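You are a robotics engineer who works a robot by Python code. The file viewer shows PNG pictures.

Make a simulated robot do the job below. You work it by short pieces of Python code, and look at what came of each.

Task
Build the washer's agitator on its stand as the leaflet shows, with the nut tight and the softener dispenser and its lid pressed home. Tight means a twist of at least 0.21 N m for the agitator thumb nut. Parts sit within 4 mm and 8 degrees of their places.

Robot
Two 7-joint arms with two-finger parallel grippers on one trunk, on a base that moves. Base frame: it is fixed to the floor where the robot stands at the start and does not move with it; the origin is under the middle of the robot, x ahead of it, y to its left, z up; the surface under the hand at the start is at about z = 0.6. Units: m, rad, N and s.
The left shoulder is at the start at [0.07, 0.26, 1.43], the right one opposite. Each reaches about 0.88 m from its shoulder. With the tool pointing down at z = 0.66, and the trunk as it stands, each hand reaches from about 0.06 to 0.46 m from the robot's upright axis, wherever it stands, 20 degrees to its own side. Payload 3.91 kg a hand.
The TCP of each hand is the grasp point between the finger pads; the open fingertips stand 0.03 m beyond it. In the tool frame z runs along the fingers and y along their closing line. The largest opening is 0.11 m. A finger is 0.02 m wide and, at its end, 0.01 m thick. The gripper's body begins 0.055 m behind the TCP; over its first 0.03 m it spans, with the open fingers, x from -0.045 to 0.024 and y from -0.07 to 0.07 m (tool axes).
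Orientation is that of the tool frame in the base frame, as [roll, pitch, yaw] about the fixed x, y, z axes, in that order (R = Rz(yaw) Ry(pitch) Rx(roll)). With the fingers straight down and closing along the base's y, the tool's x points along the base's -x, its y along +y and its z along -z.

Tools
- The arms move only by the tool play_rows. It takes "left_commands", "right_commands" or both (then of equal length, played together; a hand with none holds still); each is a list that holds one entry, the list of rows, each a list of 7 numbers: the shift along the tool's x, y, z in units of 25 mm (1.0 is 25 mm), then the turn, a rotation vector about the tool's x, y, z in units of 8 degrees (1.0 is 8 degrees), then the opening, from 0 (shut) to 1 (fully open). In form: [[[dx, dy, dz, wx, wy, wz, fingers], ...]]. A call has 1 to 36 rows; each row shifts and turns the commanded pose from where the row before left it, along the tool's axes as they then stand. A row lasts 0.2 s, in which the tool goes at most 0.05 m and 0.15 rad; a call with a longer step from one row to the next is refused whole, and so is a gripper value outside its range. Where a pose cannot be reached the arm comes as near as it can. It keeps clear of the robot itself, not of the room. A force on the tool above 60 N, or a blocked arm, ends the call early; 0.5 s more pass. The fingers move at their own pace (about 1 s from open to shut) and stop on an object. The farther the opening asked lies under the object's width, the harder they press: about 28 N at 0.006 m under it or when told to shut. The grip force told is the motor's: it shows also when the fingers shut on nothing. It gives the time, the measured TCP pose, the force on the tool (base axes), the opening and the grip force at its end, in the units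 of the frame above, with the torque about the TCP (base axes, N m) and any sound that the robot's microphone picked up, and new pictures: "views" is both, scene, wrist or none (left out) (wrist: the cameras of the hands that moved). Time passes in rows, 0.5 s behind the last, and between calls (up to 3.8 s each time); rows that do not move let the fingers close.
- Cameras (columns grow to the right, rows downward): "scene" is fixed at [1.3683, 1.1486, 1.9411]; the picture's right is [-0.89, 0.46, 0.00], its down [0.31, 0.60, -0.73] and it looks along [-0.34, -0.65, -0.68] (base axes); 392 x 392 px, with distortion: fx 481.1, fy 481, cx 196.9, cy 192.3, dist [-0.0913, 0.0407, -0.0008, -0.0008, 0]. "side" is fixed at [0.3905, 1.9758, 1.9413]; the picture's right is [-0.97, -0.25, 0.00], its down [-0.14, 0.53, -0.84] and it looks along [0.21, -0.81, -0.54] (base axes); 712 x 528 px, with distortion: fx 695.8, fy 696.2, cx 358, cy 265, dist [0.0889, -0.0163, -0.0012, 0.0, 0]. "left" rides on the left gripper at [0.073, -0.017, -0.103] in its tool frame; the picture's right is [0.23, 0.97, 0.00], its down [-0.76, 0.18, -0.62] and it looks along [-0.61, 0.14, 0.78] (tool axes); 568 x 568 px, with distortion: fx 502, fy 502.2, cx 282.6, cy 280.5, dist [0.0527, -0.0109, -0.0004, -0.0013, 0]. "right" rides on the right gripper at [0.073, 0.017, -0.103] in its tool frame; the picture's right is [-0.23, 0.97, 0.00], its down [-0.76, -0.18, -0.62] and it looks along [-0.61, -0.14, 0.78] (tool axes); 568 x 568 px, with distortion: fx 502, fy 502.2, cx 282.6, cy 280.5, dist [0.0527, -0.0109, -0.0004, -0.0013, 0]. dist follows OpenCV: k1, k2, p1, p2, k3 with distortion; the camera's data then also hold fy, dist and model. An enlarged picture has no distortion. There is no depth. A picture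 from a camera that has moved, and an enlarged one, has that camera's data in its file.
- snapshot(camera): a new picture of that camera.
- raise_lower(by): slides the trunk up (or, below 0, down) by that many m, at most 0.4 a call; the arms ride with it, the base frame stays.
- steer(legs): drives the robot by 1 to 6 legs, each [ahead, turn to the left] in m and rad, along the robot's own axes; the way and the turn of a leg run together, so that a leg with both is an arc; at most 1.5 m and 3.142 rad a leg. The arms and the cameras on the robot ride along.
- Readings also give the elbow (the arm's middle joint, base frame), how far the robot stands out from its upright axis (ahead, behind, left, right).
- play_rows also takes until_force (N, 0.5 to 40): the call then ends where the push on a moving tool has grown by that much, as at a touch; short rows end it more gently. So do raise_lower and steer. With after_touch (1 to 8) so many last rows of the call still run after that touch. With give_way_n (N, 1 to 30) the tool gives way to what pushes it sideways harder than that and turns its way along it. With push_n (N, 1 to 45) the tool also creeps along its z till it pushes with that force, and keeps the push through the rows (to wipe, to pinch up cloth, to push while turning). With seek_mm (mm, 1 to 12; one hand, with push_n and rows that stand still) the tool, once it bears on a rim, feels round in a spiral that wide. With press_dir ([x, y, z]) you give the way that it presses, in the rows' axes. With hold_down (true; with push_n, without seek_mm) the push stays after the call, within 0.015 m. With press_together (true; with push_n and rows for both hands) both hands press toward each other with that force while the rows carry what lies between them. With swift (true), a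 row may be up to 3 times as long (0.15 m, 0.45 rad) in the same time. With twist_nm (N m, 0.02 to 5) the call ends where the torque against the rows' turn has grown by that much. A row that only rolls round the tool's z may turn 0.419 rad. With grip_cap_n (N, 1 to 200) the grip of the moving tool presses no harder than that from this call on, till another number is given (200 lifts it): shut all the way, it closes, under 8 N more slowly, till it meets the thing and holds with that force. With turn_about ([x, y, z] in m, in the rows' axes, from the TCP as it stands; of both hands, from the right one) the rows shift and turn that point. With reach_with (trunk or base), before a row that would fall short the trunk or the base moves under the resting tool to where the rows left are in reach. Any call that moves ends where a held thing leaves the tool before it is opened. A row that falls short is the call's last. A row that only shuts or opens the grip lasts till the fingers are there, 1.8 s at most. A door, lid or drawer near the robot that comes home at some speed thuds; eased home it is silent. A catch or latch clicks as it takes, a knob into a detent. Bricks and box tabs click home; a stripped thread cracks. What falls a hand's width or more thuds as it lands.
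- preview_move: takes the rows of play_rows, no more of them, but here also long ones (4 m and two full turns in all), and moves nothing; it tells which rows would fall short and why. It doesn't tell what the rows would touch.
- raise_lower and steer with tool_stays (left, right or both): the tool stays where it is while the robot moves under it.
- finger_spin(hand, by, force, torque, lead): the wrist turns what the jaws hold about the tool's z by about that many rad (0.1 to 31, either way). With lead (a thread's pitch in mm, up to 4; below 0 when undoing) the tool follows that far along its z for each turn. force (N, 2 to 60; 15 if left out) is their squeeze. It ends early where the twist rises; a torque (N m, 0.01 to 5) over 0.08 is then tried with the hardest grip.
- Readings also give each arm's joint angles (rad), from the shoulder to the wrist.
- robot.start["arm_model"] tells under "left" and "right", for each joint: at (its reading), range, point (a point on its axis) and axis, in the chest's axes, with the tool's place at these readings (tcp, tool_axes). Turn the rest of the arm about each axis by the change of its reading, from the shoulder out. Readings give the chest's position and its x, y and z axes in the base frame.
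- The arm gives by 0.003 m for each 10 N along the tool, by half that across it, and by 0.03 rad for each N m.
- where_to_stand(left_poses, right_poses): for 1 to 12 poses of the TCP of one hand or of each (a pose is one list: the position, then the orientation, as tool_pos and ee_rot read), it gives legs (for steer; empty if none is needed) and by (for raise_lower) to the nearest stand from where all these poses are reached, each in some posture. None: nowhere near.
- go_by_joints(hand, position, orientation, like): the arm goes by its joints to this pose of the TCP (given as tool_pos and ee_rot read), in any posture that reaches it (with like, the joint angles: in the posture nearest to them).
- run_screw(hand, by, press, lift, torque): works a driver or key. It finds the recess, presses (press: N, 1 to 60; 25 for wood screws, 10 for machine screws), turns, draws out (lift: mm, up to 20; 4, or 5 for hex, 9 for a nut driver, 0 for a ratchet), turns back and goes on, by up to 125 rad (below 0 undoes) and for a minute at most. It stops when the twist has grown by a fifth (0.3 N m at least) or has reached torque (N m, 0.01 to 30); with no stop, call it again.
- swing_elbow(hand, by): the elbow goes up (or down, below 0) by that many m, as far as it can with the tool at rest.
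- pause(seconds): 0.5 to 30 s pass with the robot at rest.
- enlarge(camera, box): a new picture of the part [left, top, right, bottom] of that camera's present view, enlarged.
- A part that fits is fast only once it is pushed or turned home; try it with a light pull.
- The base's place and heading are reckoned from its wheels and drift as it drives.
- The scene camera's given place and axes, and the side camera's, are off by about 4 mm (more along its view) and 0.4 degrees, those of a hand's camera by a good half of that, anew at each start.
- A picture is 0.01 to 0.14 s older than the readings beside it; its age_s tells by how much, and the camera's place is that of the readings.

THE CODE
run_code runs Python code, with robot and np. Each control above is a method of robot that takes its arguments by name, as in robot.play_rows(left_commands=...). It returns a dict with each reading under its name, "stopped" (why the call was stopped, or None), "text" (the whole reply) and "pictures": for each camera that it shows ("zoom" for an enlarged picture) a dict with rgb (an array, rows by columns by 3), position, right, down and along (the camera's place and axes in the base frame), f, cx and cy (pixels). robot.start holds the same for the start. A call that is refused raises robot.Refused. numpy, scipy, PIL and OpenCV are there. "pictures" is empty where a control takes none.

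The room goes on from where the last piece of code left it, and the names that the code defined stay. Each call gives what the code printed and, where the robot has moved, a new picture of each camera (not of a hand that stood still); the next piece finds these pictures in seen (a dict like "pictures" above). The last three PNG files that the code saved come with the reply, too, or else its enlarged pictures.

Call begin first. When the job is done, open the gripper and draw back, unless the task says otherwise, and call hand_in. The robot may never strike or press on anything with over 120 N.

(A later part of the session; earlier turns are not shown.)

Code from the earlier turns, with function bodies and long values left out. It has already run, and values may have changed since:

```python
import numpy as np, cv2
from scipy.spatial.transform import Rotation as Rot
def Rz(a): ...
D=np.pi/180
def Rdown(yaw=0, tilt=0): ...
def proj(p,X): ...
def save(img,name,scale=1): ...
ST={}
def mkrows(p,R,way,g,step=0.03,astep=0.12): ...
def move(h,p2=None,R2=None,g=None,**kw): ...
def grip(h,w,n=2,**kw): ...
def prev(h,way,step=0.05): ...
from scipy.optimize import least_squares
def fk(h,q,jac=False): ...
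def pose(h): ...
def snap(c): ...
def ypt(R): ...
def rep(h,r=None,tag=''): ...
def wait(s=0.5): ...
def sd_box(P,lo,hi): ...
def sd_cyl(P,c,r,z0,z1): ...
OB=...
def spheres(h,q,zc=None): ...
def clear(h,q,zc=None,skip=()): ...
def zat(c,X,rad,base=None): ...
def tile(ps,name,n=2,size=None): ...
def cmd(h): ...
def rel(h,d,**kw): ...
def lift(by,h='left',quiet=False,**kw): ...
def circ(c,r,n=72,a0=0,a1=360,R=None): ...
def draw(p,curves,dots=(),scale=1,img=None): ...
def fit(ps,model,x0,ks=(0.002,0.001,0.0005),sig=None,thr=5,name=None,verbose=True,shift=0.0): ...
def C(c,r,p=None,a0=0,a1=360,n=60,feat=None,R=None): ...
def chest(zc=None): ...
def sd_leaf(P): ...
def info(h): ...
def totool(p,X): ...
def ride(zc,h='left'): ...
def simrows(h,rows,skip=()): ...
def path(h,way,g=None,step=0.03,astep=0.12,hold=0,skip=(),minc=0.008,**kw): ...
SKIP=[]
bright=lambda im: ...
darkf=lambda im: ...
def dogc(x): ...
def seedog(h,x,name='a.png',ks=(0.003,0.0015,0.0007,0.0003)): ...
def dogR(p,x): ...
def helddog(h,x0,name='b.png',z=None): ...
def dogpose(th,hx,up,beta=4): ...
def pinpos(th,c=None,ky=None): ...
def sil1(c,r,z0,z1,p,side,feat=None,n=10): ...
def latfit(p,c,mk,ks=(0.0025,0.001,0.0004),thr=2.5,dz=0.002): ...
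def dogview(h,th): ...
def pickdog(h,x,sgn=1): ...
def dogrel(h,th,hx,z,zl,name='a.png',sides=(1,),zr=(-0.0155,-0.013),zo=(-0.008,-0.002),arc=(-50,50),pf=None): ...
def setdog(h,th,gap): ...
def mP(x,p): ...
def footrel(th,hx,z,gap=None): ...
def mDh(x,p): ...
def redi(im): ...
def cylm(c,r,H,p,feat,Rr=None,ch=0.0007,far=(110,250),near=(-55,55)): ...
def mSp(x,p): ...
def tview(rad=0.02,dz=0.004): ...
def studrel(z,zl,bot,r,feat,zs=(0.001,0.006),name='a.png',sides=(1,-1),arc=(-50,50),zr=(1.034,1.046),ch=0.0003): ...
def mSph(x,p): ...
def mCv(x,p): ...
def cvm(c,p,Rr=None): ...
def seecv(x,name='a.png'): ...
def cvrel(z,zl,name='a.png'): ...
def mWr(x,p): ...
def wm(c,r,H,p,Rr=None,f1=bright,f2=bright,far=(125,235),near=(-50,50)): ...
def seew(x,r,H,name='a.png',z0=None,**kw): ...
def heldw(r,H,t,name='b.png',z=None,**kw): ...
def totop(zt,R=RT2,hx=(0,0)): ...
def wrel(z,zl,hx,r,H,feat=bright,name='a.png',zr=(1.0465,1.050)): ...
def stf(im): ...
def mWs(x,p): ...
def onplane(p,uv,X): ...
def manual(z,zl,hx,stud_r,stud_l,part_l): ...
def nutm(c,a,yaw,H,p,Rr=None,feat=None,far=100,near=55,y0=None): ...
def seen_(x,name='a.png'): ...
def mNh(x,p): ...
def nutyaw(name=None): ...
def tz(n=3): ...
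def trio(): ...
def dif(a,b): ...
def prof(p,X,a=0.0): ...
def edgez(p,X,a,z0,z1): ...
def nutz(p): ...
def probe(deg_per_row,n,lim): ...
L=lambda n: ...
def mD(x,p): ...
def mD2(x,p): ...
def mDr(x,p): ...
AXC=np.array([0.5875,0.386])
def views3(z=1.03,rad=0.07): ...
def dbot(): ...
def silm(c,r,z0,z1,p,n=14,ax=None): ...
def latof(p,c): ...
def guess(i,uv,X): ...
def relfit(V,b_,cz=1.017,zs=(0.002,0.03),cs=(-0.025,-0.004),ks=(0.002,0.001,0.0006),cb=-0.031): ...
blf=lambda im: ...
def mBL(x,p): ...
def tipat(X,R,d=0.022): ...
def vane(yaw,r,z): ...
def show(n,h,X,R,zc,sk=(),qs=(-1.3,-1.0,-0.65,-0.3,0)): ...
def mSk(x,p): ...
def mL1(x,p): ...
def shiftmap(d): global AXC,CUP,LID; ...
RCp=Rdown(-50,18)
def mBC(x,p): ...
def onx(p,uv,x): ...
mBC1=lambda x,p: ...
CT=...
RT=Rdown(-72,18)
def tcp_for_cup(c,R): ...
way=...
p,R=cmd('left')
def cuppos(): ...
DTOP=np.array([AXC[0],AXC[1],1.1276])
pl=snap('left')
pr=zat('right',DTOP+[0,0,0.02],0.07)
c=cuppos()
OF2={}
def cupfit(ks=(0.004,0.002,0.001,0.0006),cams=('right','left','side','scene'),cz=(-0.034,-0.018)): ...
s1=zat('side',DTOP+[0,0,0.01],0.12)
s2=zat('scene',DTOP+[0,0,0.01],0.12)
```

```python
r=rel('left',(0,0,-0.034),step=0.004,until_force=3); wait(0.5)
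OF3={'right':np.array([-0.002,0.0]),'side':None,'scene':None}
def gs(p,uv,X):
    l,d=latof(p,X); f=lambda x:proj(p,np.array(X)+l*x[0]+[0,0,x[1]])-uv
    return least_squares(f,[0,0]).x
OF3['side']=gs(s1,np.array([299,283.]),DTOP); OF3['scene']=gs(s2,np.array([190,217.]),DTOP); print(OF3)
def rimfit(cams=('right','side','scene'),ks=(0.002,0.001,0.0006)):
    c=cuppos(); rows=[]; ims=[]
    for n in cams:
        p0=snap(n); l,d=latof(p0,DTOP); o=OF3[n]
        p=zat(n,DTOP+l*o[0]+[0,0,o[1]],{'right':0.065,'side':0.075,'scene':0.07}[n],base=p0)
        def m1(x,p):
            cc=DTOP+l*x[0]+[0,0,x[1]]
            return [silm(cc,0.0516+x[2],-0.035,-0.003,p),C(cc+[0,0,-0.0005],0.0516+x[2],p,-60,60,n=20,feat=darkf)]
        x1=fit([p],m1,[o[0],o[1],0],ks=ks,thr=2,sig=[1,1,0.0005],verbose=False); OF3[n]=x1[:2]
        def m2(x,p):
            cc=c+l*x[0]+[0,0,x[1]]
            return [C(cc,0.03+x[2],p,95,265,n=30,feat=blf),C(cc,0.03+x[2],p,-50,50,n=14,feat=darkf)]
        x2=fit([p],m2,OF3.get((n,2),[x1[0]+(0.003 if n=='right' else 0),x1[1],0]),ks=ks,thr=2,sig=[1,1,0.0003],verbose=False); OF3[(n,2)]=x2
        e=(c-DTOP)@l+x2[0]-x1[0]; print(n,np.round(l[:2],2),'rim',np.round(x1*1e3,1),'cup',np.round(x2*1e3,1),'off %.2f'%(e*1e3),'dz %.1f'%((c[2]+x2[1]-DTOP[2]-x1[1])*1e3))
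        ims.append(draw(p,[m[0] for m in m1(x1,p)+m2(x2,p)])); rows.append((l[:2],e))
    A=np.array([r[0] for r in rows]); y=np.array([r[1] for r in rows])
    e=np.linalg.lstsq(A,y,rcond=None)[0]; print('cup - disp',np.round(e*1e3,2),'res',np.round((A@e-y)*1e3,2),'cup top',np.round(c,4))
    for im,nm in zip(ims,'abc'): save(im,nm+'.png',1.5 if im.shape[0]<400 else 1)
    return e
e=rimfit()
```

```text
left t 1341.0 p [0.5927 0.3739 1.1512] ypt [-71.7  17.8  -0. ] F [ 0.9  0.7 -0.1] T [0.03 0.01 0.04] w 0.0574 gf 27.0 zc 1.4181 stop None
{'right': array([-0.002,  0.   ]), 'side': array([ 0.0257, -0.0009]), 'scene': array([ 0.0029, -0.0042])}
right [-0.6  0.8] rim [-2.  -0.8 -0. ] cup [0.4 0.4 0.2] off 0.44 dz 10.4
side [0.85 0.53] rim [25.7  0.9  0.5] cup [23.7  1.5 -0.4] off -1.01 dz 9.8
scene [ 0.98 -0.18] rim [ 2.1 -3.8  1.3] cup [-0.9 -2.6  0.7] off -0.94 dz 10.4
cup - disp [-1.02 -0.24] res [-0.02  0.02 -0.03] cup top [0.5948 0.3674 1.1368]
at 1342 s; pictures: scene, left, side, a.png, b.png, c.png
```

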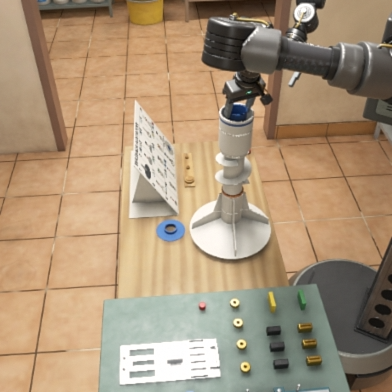

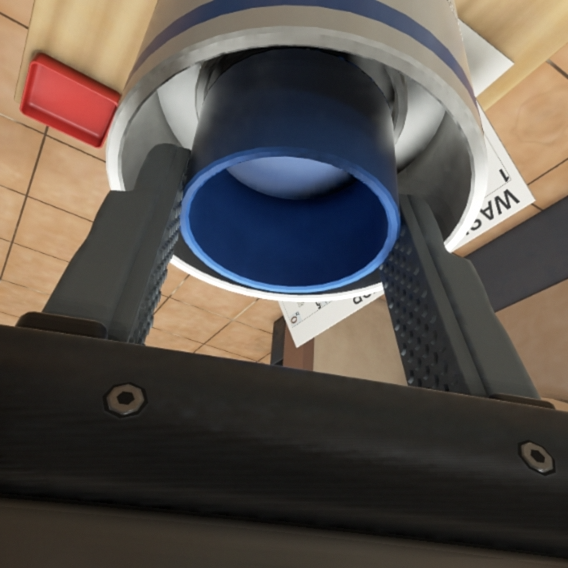

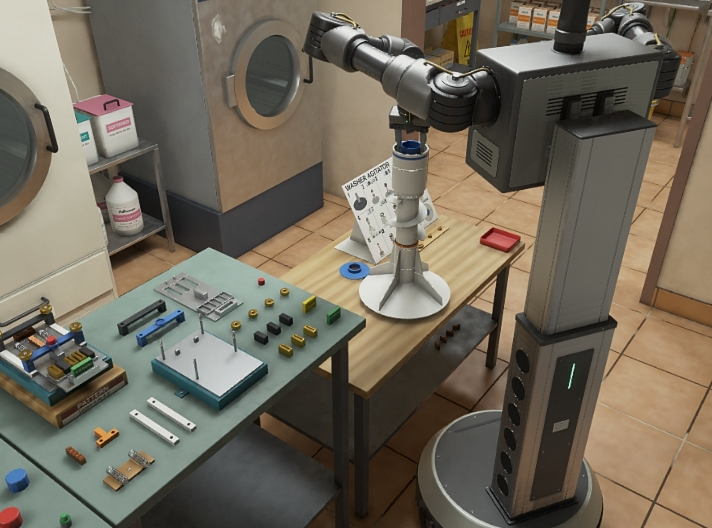

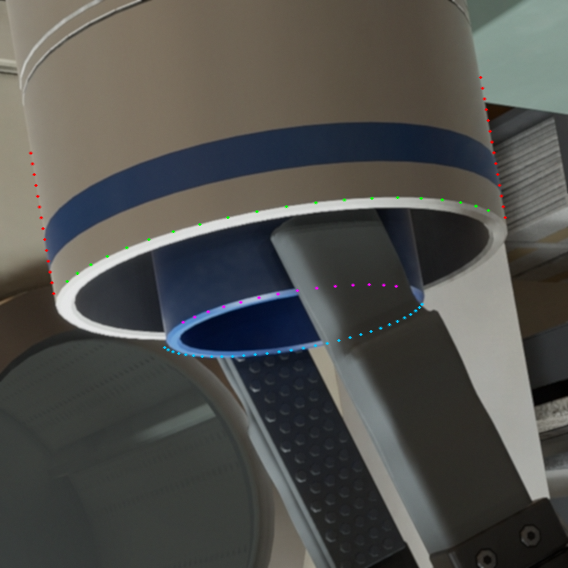

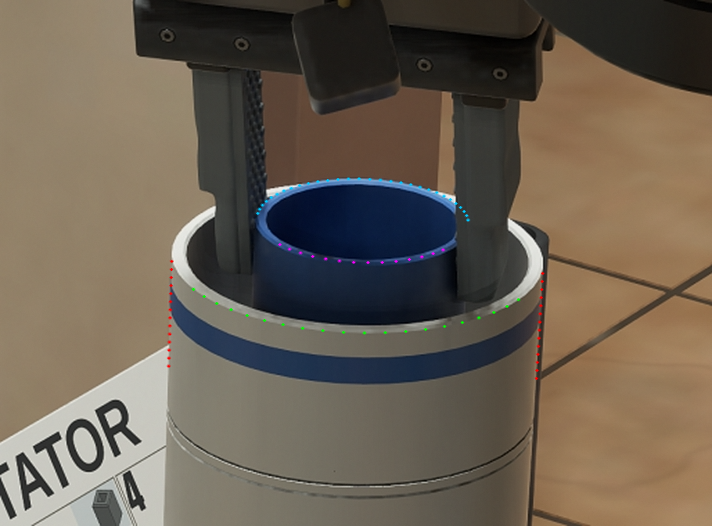

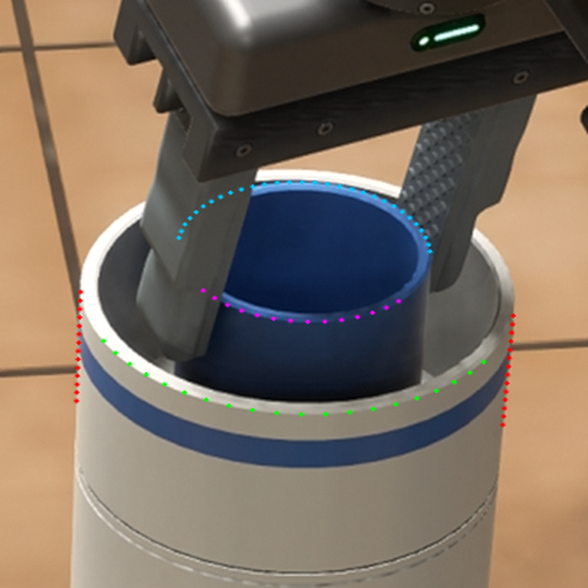

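```python
rel('left',(0.0009,0.0002,0))
r=rel('left',(0,0,-0.0155),step=0.0015,until_force=3); r=wait(0.6); rep('left',r)
e=rimfit()
```

```text
left t 1342.0 p [0.5943 0.3748 1.1509] ypt [-71.7  17.8  -0. ] F [ 0.3 -1.  -0.3] T [-0.01 -0.02  0.  ] w 0.0574 gf 26.9 zc 1.4181 stop None
 left t 1344.6 p [0.5939 0.3732 1.1369] ypt [-71.7  17.8  -0. ] F [ 0.5 -0.3 -1.2] T [-0.   -0.02  0.  ] w 0.0574 gf 26.9 zc 1.4181 stop None
 left t 1345.2 p [0.5939 0.373  1.1367] ypt [-71.7  17.8  -0. ] F [ 0.2 -0.6  0. ] T [0.04 0.01 0.  ] w 0.0574 gf 26.9 zc 1.4181 stop None
   > left_mean force: [0.37, 0.1, -0.4]
   > right_mean force: [-0.12, 0.57, -0.36]
right [-0.6  0.8] rim [-2.  -0.8 -0. ] cup [2.2 0.6 0.1] off 0.68 dz -4.0
side [0.85 0.53] rim [25.7  0.9  0.5] cup [24.2  0.9 -0.5] off 0.02 dz -5.4
scene [ 0.98 -0.18] rim [ 2.  -3.8  1.3] cup [-1.1 -3.7  0.8] off 0.27 dz -5.3
cup - disp [-0.01  0.53] res [-0.25  0.25 -0.37] cup top [0.5961 0.3664 1.1222]
at 1345 s; pictures: scene, left, side, a.png, b.png, c.png
```

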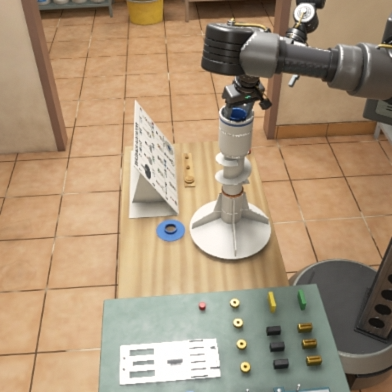

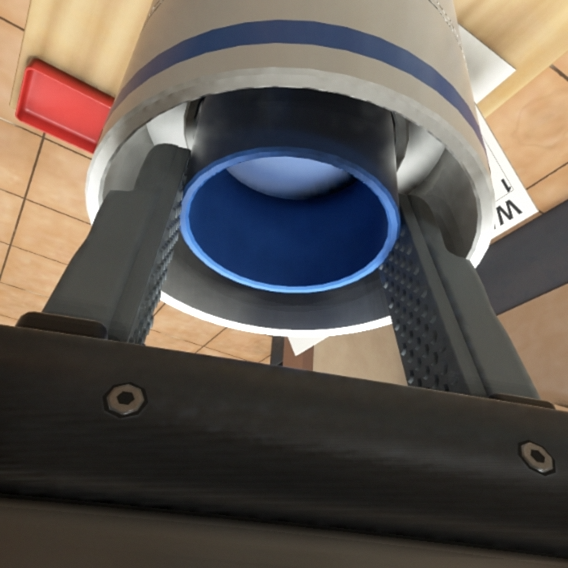

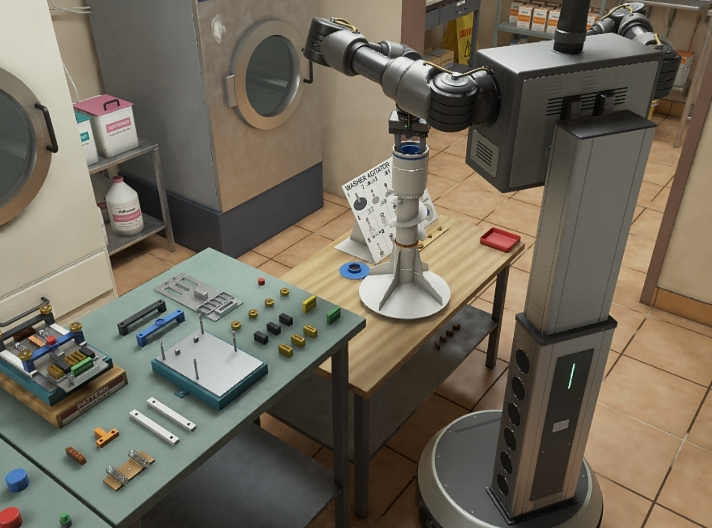

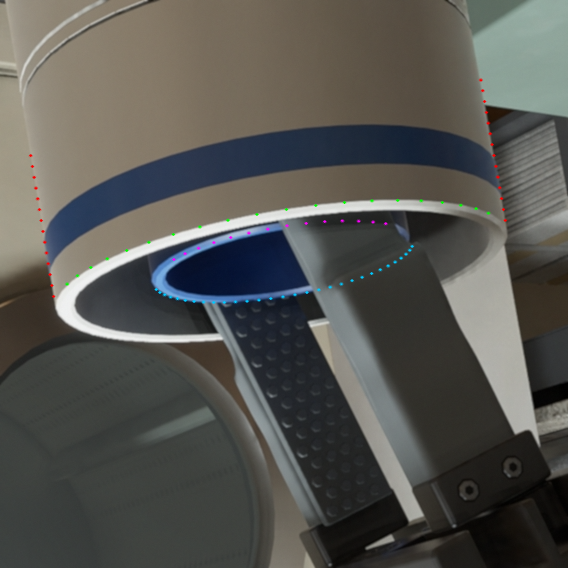

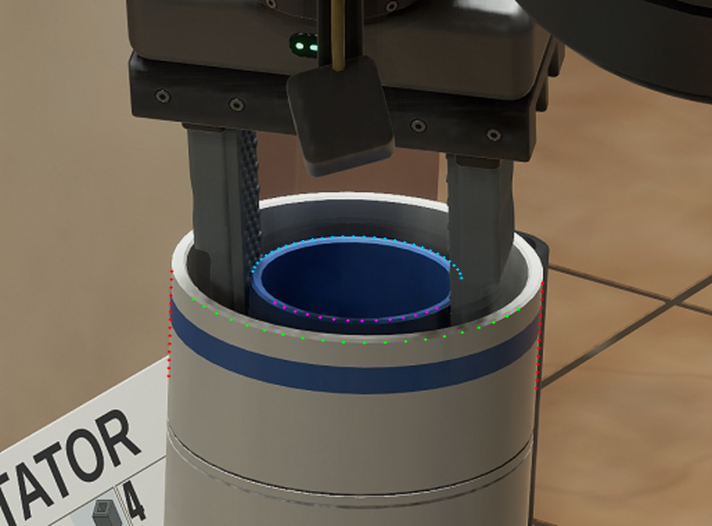

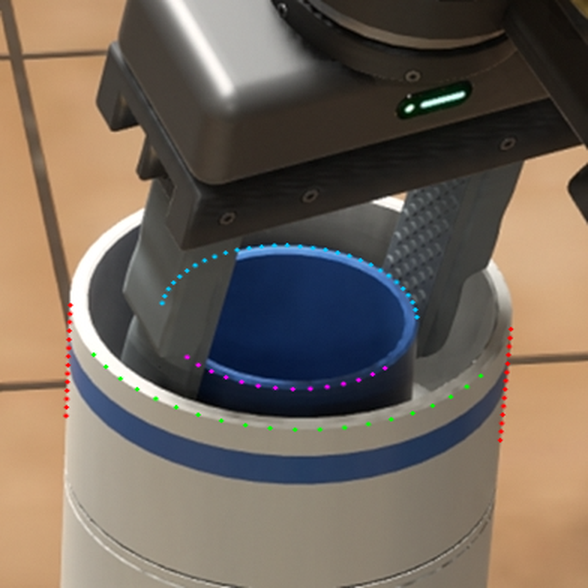

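```python
r=rel('left',(0,0,-0.004),step=0.0008,until_force=2); r=wait(0.5); rep('left',r)
grip('left',0.0635,5)
r=rel('left',(0,0,0.045),step=0.004,until_force=2.5); wait(0.5)
print(r['stopped'])
pl=snap('left')
s1=zat('side',DTOP+latof(s1,DTOP)[0]*0.0257,0.075); save(s1['rgb'],'b.png')
```

```text
left t 1346.3 p [0.5933 0.3737 1.1359] ypt [-71.7  17.9  -0.1] F [0.  0.4 0.8] T [-0.02  0.04 -0.01] w 0.0574 gf 26.6 zc 1.4181 stop stopped in row 3 (left hand): the force on the tool changed by as much as was asked; the commanded pose now lies on the row's line, as far along as the tool got
   > stopped in row 3 (left hand): the force on the tool changed by as much as was asked; the commanded pose now lies on the row's line, as far along as the tool got
 left t 1346.9 p [0.5934 0.3739 1.136 ] ypt [-71.7  17.9  -0.1] F [-0.1  0.6  1.6] T [ 0.01  0.03 -0.01] w 0.0574 gf 26.5 zc 1.4181 stop None
   > left_mean force: [-0.26, -0.17, 1.1]
   > right_mean force: [-0.03, 0.09, 0.02]
 left t 1348.2 p [0.5936 0.3737 1.1358] ypt [-71.7  17.8   0.1] F [ 0.4  0.1 -0.5] T [ 0.   -0.01 -0.01] w 0.0635 gf 0.1 zc 1.4181 stop None
   > left_mean force: [0.08, -0.24, 0.21]
   > right_mean force: [-0.09, -0.01, 0.07]
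 left t 1351.0 p [0.5943 0.372  1.1823] ypt [-71.7  17.9   0. ] F [0.5 0.  1. ] T [ 0.02 -0.    0.  ] w 0.0635 gf 0.1 zc 1.4181 stop None
None
at 1352 s; pictures: scene, left, side, b.png
```

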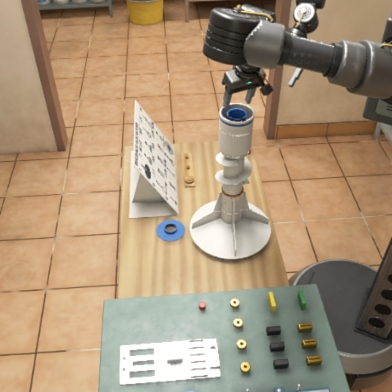

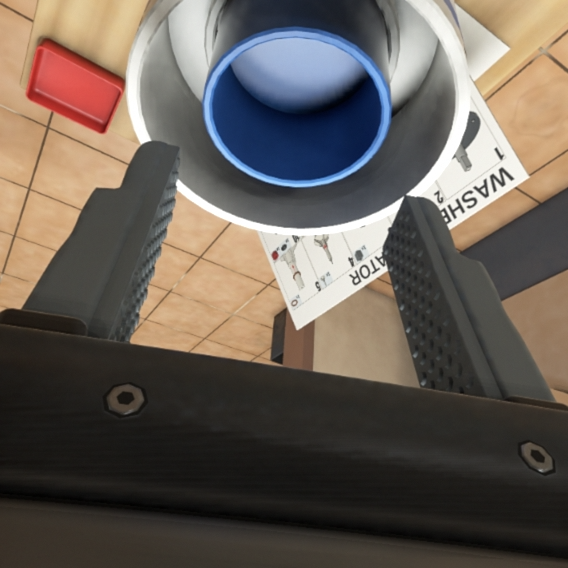

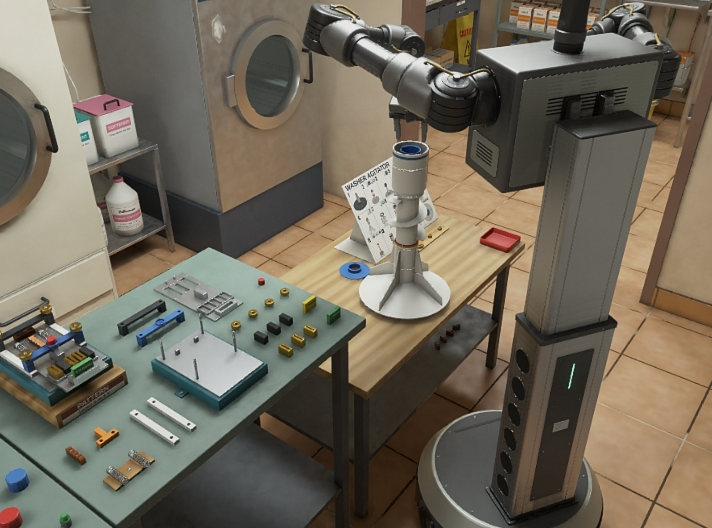

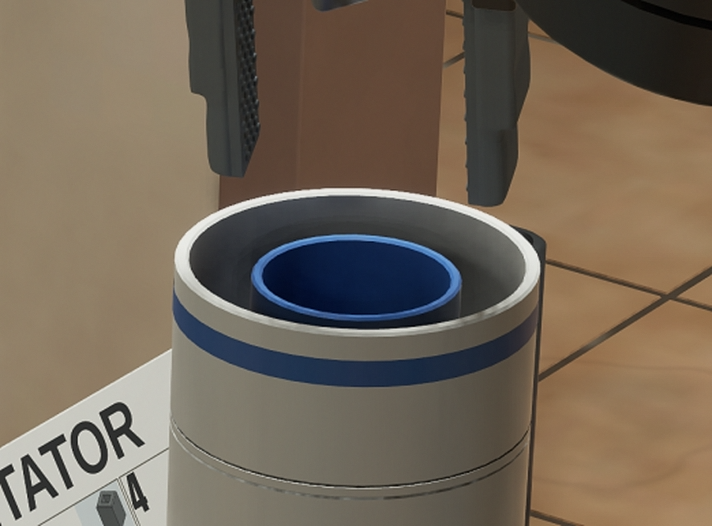

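```python
def mTop(x,p):
    c=np.array(x[:3]); return [C(c,0.0516,p,150,210,n=14),C(c,0.0516,p,-100,-70,n=8),C(c,0.0516,p,70,100,n=8),C(c+[x[3],x[4],x[5]],0.03,p,95,265,n=30,feat=blf)]
x=fit([pl],mTop,[0.5955,0.3665,1.1276,0,0,-0.006],ks=(0.0015,0.001,0.0006),sig=[1,1,0.001,0.002,0.002,0.002],name='a.png')
DTOPL=x[:3].copy()
path('left',[((0.60,0.385,1.21),RT),((0.67,0.45,1.215),Rdown(-68,16)),((0.735,0.53,1.215),Rdown(-62,12))],step=0.02)
SKIP[:]=[]
info('left')
print([clear(h,ST[h+'_joint angles'],zc) for h in ('left','right') for zc in (1.3,1.2,1.05)])
lift(1.05-ST['chest position'][2]); info('left'); info('right')
LID=np.array([0.8105,0.344,0.609])
for yaw,tilt in ((-50,8),(-65,8),(-80,8),(-65,0),(-80,0)):
    R=Rdown(yaw,tilt); p,R_=cmd('left')
    way=[(tipat((LID[0],LID[1]+0.04,0.72),R,0.03),R),(tipat((LID[0],LID[1],0.66),R,0.03),R),(tipat((LID[0],LID[1],0.612),R,0.03),R)]
    cl,q=simrows('left',mkrows(p,R_,way,0.5,0.02)); print(yaw,tilt,cl,np.round(q,2))
```

```text
fit [0.59488, 0.36807, 1.12771, 0.00034, -0.00069, -0.00595] n 59 med 0.010 mm inl 1.00
 left t 1354.7 p [0.7358 0.529  1.217 ] ypt [-62.   12.3   0.3] F [-0.4  0.8  0.2] T [ 0.02 -0.    0.02] w 0.0635 gf 0.0 zc 1.4181 stop None
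   q [1.993, 0.951, -1.988, 1.955, -1.23, 0.093, 2.084] (0.174, 'agi', 10)
[(0.093, 'agi', 10), (0.083, 'agi', 10), (0.083, 'agi', 10), (0.135, 'agi', 12), (0.134, 'agi', 12), (0.134, 'agi', 12)]
 left t 1360.1 p [0.7345 0.5289 0.8497] ypt [-62.   12.3   0.3] F [ 0.1  0.4 -0.1] T [-0.01  0.01  0.  ] w 0.0635 gf 0.0 zc 1.0521 stop None
   q [2.009, 0.946, -2.016, 1.957, -1.213, 0.094, 2.086] (0.083, 'agi', 10)
   q [1.627, 0.592, -1.876, 2.236, -0.443, -0.265, 1.621] (0.135, 'agi', 12)
-50 8 (0.032, 'agi2', 11) [ 1.49  0.28 -2.11  0.91 -0.93  0.21  2.05]
-65 8 (0.03, 'agi2', 11) [ 1.49  0.28 -2.14  0.9  -0.9   0.26  1.79]
-80 8 (0.03, 'agi2', 11) [ 1.49  0.27 -2.17  0.86 -0.88  0.34  1.52]
-65 0 (-0.003, 'agi', 4) [ 1.45  0.08 -2.33  0.54 -1.01  0.56  1.7 ]
-80 0 (-0.002, 'agi', 4) [ 1.46  0.08 -2.35  0.56 -0.99  0.57  1.47]
at 1360 s; pictures: scene, right, left, side, a.png
```

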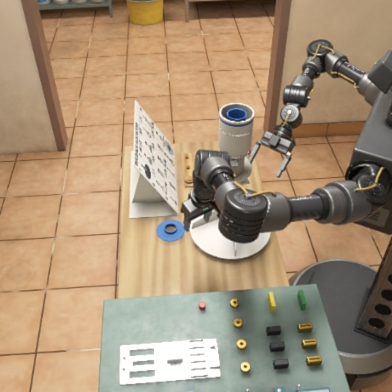

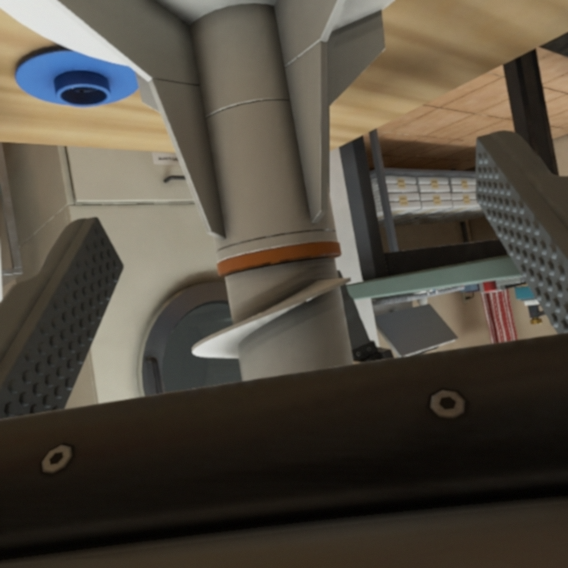

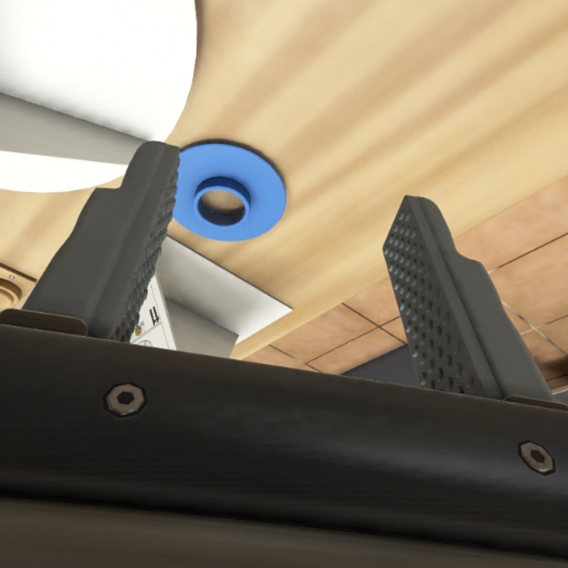

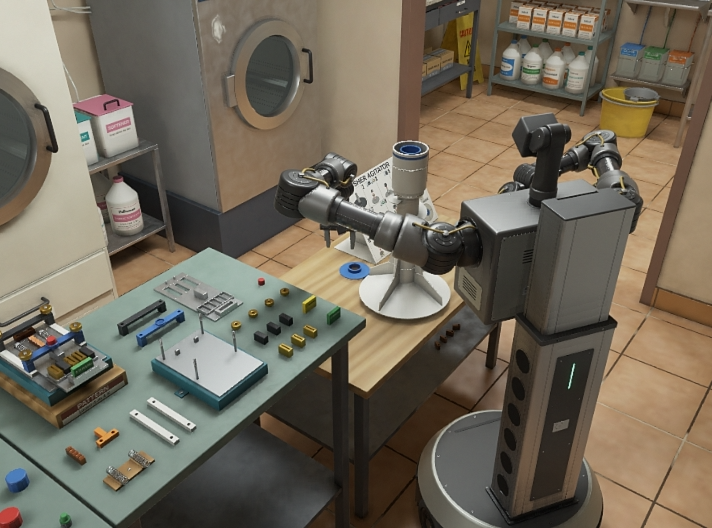

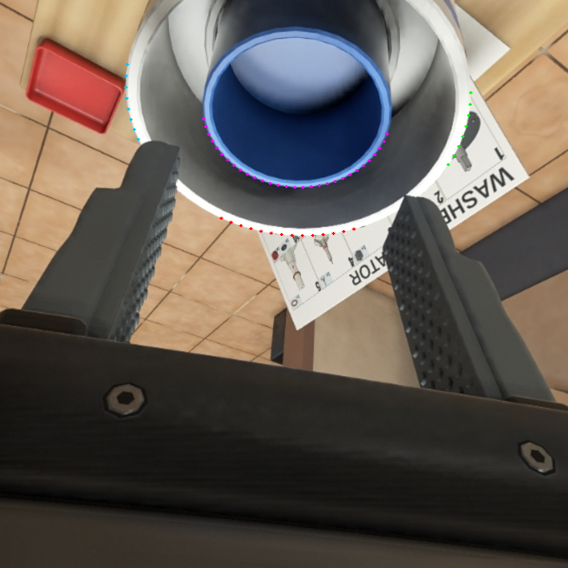

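```python
def allclear(h,q,zc=None):
    S=spheres(h,q,zc); out={}
    for k,o in OB.items():
        d=(sd_box(S[:,:3],o[1],o[2]) if o[0]=='b' else sd_cyl(S[:,:3],*o[1:]) if o[0]=='c' else sd_leaf(S[:,:3]))-S[:,3]
        if d.min()<0.1: out[k]=(round(float(d.min()),3),int(d.argmin()))
    return out
def simq(h,way,zc):
    p,R=cmd(h); c,A=chest(zc); q=np.array(ST[h+'_joint angles'])
    rows=[[0]*7]*4+mkrows(p,R,way,0.5,0.02)
    for w in rows:
        p=p+R@np.array(w[:3])*0.025; R=R@Rot.from_rotvec(np.array(w[3:6])*8*D).as_matrix()
        for it in range(3):
            pp,RR,_,J=fk(h,q,True); e=np.r_[A.T@(p-c)-pp,0.3*Rot.from_matrix(A.T@R@RR.T).as_rotvec()]; J[3:]*=0.3
            q=q+J.T@np.linalg.solve(J@J.T+1e-4*np.eye(6),e)
    return q
for zc in (1.0,1.05):
  for yaw,tilt in ((-65,8),(-65,12),(-85,12),(-65,16),(-85,16)):
    R=Rdown(yaw,tilt)
    way=[(tipat((LID[0],LID[1]+0.04,0.72),R,0.03),R),(tipat((LID[0],LID[1],0.66),R,0.03),R),(tipat((LID[0],LID[1],0.612),R,0.03),R)]
    q=simq('left',way,zc); print(zc,yaw,tilt,np.round(q,2),allclear('left',q,zc))
print(allclear('right',ST['right_joint angles'],1.0))
```

```text
1.0 -65 8 [ 1.59  0.32 -2.11  1.01 -0.98  0.26  1.82] {'table': (0.093, 11), 'leaf': (0.056, 12), 'agi': (0.053, 5), 'agi2': (0.03, 11), 'agi3': (0.095, 18)}
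1.0 -65 12 [ 1.59  0.39 -2.08  1.11 -0.92  0.18  1.84] {'table': (0.092, 11), 'leaf': (0.063, 12), 'agi': (0.061, 7), 'agi2': (0.028, 11), 'agi3': (0.091, 11)}
1.0 -85 12 [ 1.59  0.38 -2.11  1.05 -0.89  0.3   1.47] {'table': (0.092, 11), 'leaf': (0.063, 12), 'agi': (0.072, 6), 'agi2': (0.029, 11), 'agi3': (0.094, 11)}
1.0 -65 16 [ 1.58  0.46 -2.05  1.2  -0.85  0.1   1.86] {'table': (0.089, 11), 'leaf': (0.07, 12), 'agi': (0.062, 7), 'agi2': (0.025, 11), 'agi3': (0.087, 11)}
1.0 -85 16 [ 1.58  0.44 -2.08  1.12 -0.83  0.26  1.48] {'table': (0.089, 11), 'leaf': (0.07, 12), 'agi': (0.078, 7), 'agi2': (0.026, 11), 'agi3': (0.093, 11)}
1.05 -65 8 [ 1.5   0.29 -2.14  0.9  -0.91  0.26  1.79] {'table': (0.093, 11), 'leaf': (0.056, 12), 'agi': (0.048, 5), 'agi2': (0.03, 11), 'agi3': (0.094, 18)}
1.05 -65 12 [ 1.49  0.36 -2.1   1.02 -0.84  0.17  1.81] {'table': (0.092, 11), 'leaf': (0.063, 12), 'agi': (0.061, 7), 'agi2': (0.028, 11), 'agi3': (0.091, 11)}
1.05 -85 12 [ 1.5   0.34 -2.14  0.94 -0.82  0.31  1.45] {'table': (0.092, 11), 'leaf': (0.063, 12), 'agi': (0.067, 5), 'agi2': (0.029, 11), 'agi3': (0.094, 11)}
1.05 -65 16 [ 1.49  0.42 -2.07  1.11 -0.78  0.09  1.82] {'table': (0.089, 11), 'leaf': (0.07, 12), 'agi': (0.063, 7), 'agi2': (0.025, 11), 'agi3': (0.087, 11)}
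1.05 -85 16 [ 1.49  0.41 -2.1   1.02 -0.75  0.26  1.45] {'table': (0.089, 11), 'leaf': (0.07, 12), 'agi': (0.078, 7), 'agi2': (0.026, 11), 'agi3': (0.093, 11)}
{}
at 1360 s; pictures: none, as the robot has not moved
```

```python
ride(1.025,'left')
RLd=Rdown(-80,12)
move('left',tipat((LID[0],LID[1]+0.06,0.73),RLd,0.03),RLd,g=0.07/0.11,step=0.02); wait(0.5); print(allclear('left',ST['left_joint angles']))
PLs=[zat('left',LID,0.07)]
move('left',tipat((LID[0],LID[1]+0.015,0.665),RLd,0.03),RLd,step=0.012); wait(0.5); print(allclear('left',ST['left_joint angles']))
PLs.append(zat('left',LID,0.07))
def mBL(x,p):
    c=np.array([x[0],x[1],x[2]]); c2=np.array([x[0],x[1],x[4]])
    return [C(c,x[3],p,130,230,n=20,feat=blf),C(c,x[3],p,-80,80,n=30,feat=blf),C(c2,x[5],p,-70,70,n=20,feat=darkf),C(c,x[5],p,-60,60,n=16,feat=bright),C(c2,x[6],p,110,250,n=16,feat=bright)]
xl=fit(PLs,mBL,[LID[0]+0.002,LID[1]-0.002,0.608,0.0535,0.621,0.023,0.0204],ks=(0.004,0.002,0.001,0.0006),shift=0.0005,sig=[1,1,0.01,1,0.01,1,1],name='a.png')
```

```text
left t 1361.3 p [0.7344 0.5291 0.8493] ypt [-62.   12.3   0.3] F [ 0.4 -0.  -0.1] T [-0.01 -0.   -0.04] w 0.0635 gf 0.0 zc 1.0237 stop None
   q [2.068, 0.941, -2.0, 1.953, -1.26, 0.152, 2.091] (0.083, 'agi', 10)
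 left t 1363.6 p [0.8087 0.4092 0.7586] ypt [-79.9  11.9   0. ] F [-0.7  0.6 -0.9] T [0.   0.   0.03] w 0.0695 gf 0.0 zc 1.0234 stop None
{'agi': (0.088, 7)}
 left t 1365.8 p [0.8087 0.364  0.6953] ypt [-79.9  11.9   0. ] F [-0.8  0.5  1.1] T [-0.    0.01  0.  ] w 0.0695 gf 0.2 zc 1.0234 stop None
{'leaf': (0.083, 14), 'agi': (0.074, 7), 'agi2': (0.082, 11), 'agi3': (0.092, 11)}
fit [0.81375, 0.34307, 0.61008, 0.05286, 0.62314, 0.02308, 0.01991] n 185 med 0.048 mm inl 0.92 shifts [[0.7, -0.5], [-0.7, 0.5]]
at 1366 s; pictures: scene, right, left, side, a.png
```

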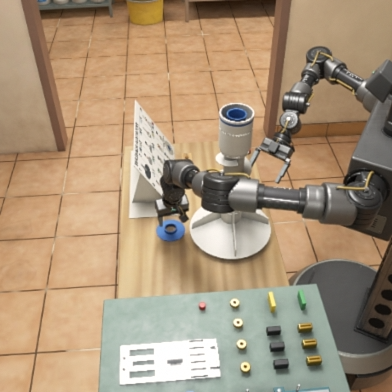

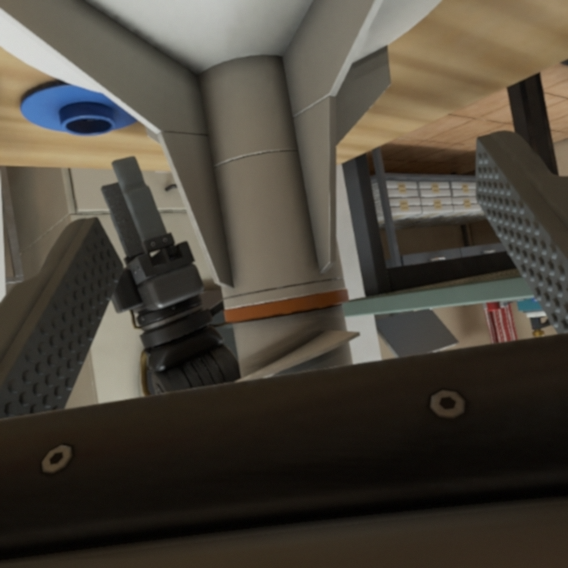

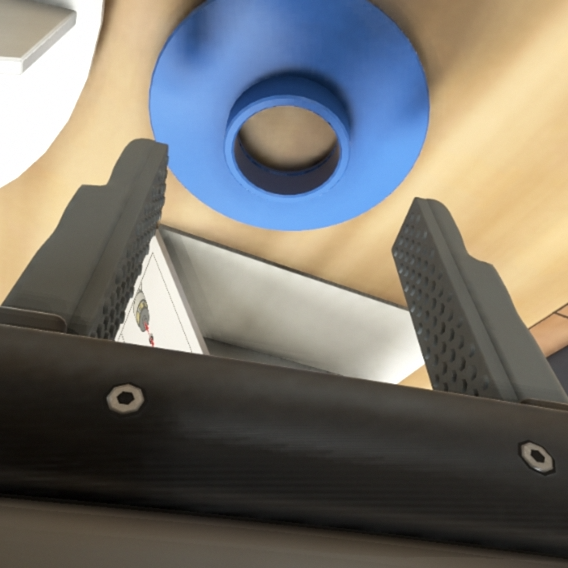

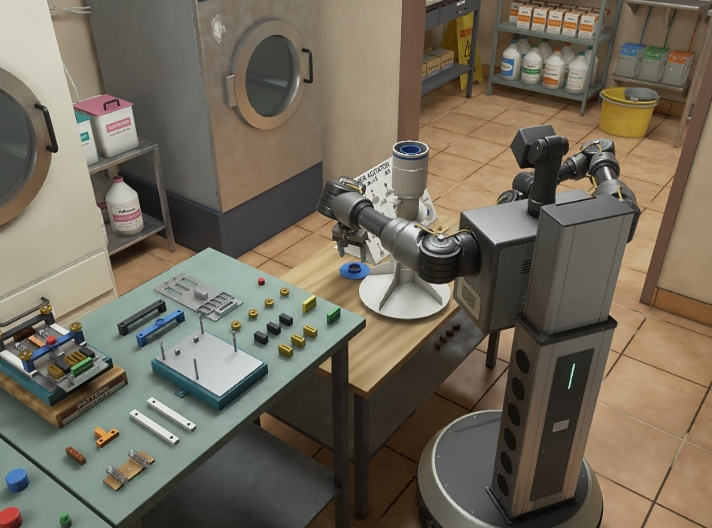

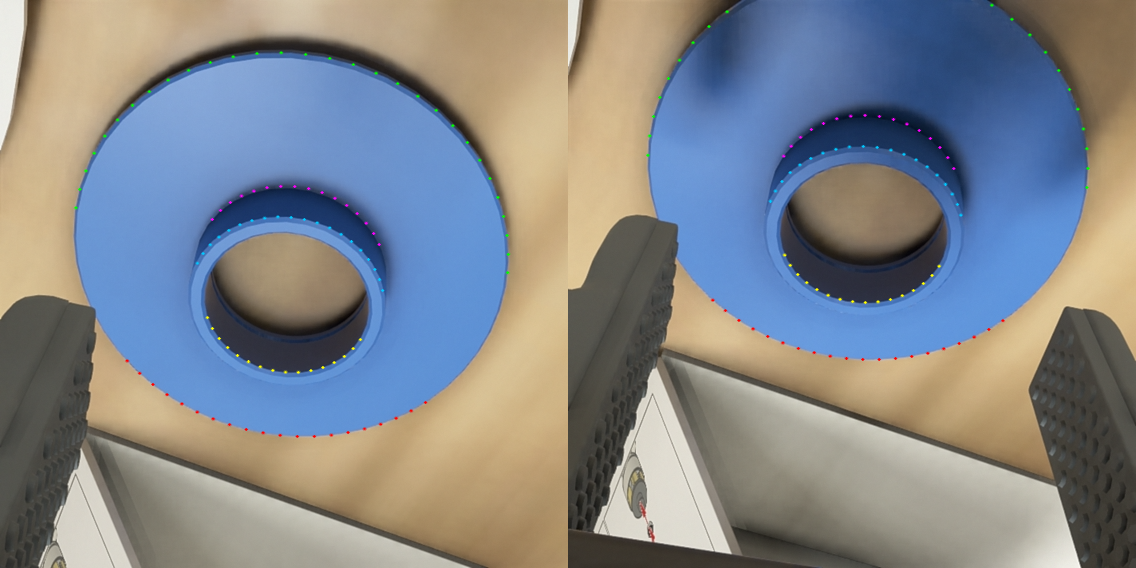

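```python
LID=np.array([0.8136,0.3431,0.6105])
Pg=tipat((LID[0],LID[1],0.6138),RLd,0.03)+Rz(-80*D)@np.array([0.001,0,0])
move('left',Pg+[0,0,0.018],RLd,g=0.058/0.11,step=0.008); wait(0.5)
def mBL1(x,p):
    c=np.array(x[:3]); c2=c+[0,0,0.013]
    return [C(c,0.053,p,150,210,n=12,feat=blf),C(c,0.053,p,-55,55,n=24,feat=blf),C(c2,0.0231,p,-60,60,n=20,feat=darkf),C(c,0.0231,p,-50,50,n=16,feat=bright),C(c2,0.02,p,110,250,n=16,feat=bright)]
p=zat('left',LID,0.07)
x=fit([p],mBL1,LID,ks=(0.002,0.001,0.0006),sig=[1,1,0.001],name='a.png')
d=Rz(80*D)@(x-p['tp']); w=Rz(80*D)@(LID-Pg); print('lid rel TCP',d,'wanted',w)
cor=Rz(-80*D)@np.array([d[0]-w[0],d[1]-w[1],0]); print(cor)
rel('left',cor*0.8)
r=rel('left',(0,0,-0.0225),step=0.002,until_force=2); wait(0.5)
p=zat('left',LID,0.07)
x=fit([p],mBL1,LID,ks=(0.002,0.001,0.0006),sig=[1,1,0.001],name='b.png')
d=Rz(80*D)@(x-p['tp']); print('lid rel TCP',d,'wanted',w,allclear('left',ST['left_joint angles']))
```

```text
left t 1367.7 p [0.8139 0.3469 0.6633] ypt [-79.9  11.9   0. ] F [ 0.9 -0.3  0.2] T [ 0.03 -0.02  0.01] w 0.0577 gf 0.0 zc 1.0234 stop None
fit [0.81382, 0.34205, 0.60905] n 55 med 0.083 mm inl 0.98
lid rel TCP [ 0.0041 -0.0012 -0.0538] wanted [ 0.0052 -0.     -0.0326]
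[-0.0014  0.0009  0.    ]
 left t 1368.7 p [0.8113 0.3486 0.6621] ypt [-79.9  11.9   0. ] F [ 0.9 -0.5  0.2] T [-0.02  0.    0.02] w 0.0577 gf 0.0 zc 1.0234 stop None
 left t 1371.5 p [0.8115 0.3488 0.6392] ypt [-79.9  11.9   0. ] F [ 0.  -0.1  0.1] T [-0.02  0.   -0.01] w 0.0577 gf 0.1 zc 1.0234 stop None
fit [0.81503, 0.34294, 0.60862] n 61 med 0.076 mm inl 0.92
lid rel TCP [ 0.0056  0.0003 -0.0309] wanted [ 0.0052 -0.     -0.0326] {'table': (0.09, 11), 'leaf': (0.061, 12), 'agi': (0.07, 5), 'agi2': (0.028, 11), 'agi3': (0.096, 11)}
at 1372 s; pictures: scene, left, side, a.png, b.png
```

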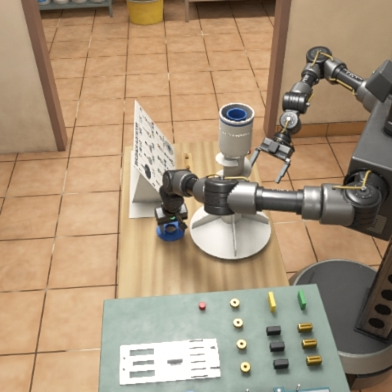

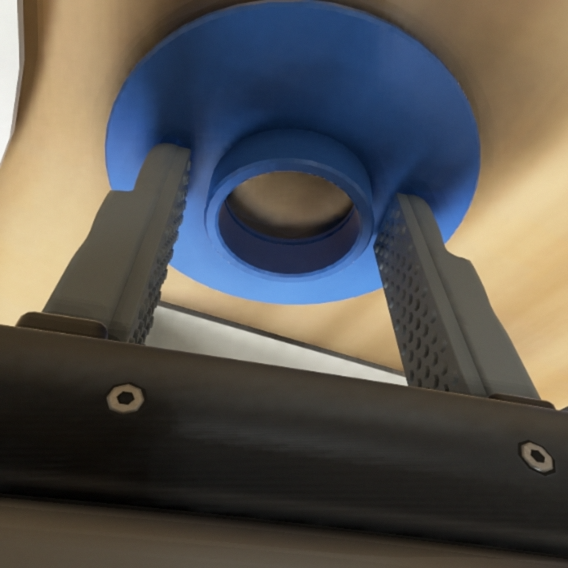

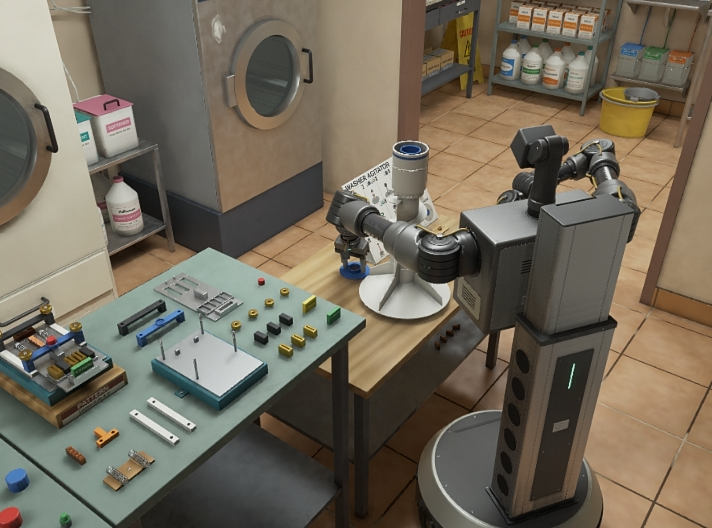

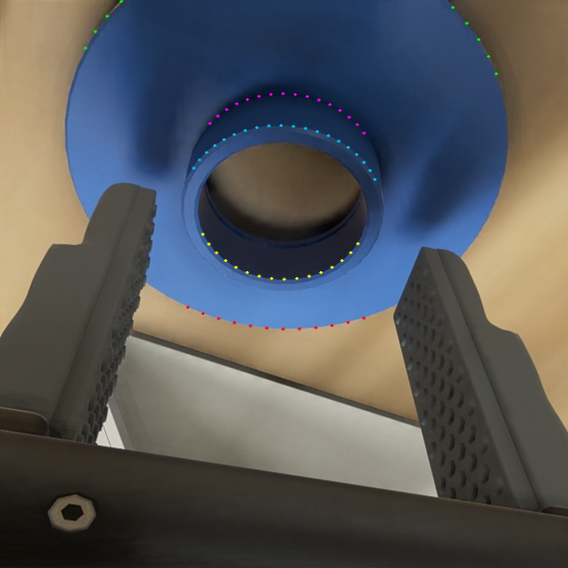

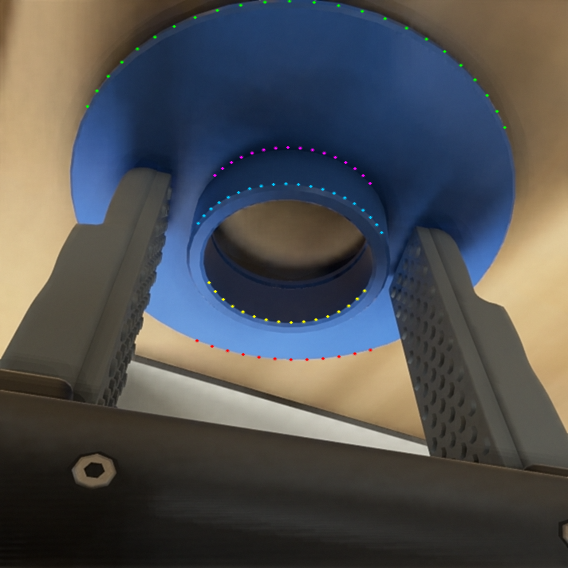

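```python
rel('left',(0,0,0.0006))
grip('left',0.038,7)
pa=zat('left',LID,0.07)
x=fit([pa],mBL1,x,ks=(0.0015,0.001,0.0006),sig=[1,1,0.001]); LT0=totool(pa,x); RLID=pa['tR'].copy(); print(LT0,ypt(RLID))
rel('left',(0,0,0.03),step=0.006); r=wait(0.6); rep('left',r)
P,R=pose('left')
p=zat('left',P+R@LT0,0.07)
x=fit([p],mBL1,p['tp']+p['tR']@LT0,ks=(0.0015,0.001,0.0006),sig=[1,1,0.001],name='a.png'); LT=totool(p,x); print(LT,ypt(p['tR']))
```

```text
left t 1372.3 p [0.8131 0.3477 0.6404] ypt [-79.9  12.    0. ] F [-0.  -0.7  0. ] T [ 0.01  0.01 -0.01] w 0.0577 gf 0.0 zc 1.0234 stop None
 left t 1374.3 p [0.8131 0.3476 0.6403] ypt [-79.9  11.9   0. ] F [-0.4  0.4  0.1] T [ 0.03 -0.04 -0.01] w 0.0456 gf 24.0 zc 1.0234 stop None
   > left_mean force: [-0.1, 0.02, 0.29]
   > right_mean force: [-0.04, 0.03, 0.21]
fit [0.81275, 0.34339, 0.60909] n 60 med 0.070 mm inl 0.93
[ 0.0013 -0.0004  0.0321] [-79.8283  11.9668   0.0448]
 left t 1375.8 p [0.8108 0.3482 0.6701] ypt [-79.9  11.9   0. ] F [ 0.1 -0.4  0. ] T [-0.01 -0.    0.03] w 0.0456 gf 23.2 zc 1.0243 stop None
 left t 1376.4 p [0.8111 0.3484 0.6706] ypt [-79.9  11.9   0. ] F [0.3 0.  0.1] T [-0.01 -0.01  0.  ] w 0.0456 gf 23.2 zc 1.0243 stop None
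   > left_mean force: [-0.18, -0.36, -0.07]
   > right_mean force: [-0.07, -0.21, 0.03]
fit [0.81387, 0.34374, 0.63951] n 59 med 0.075 mm inl 0.92
[ 0.0013 -0.0003  0.0321] [-79.8838  11.9615   0.082 ]
at 1376 s; pictures: scene, left, side, a.png
```

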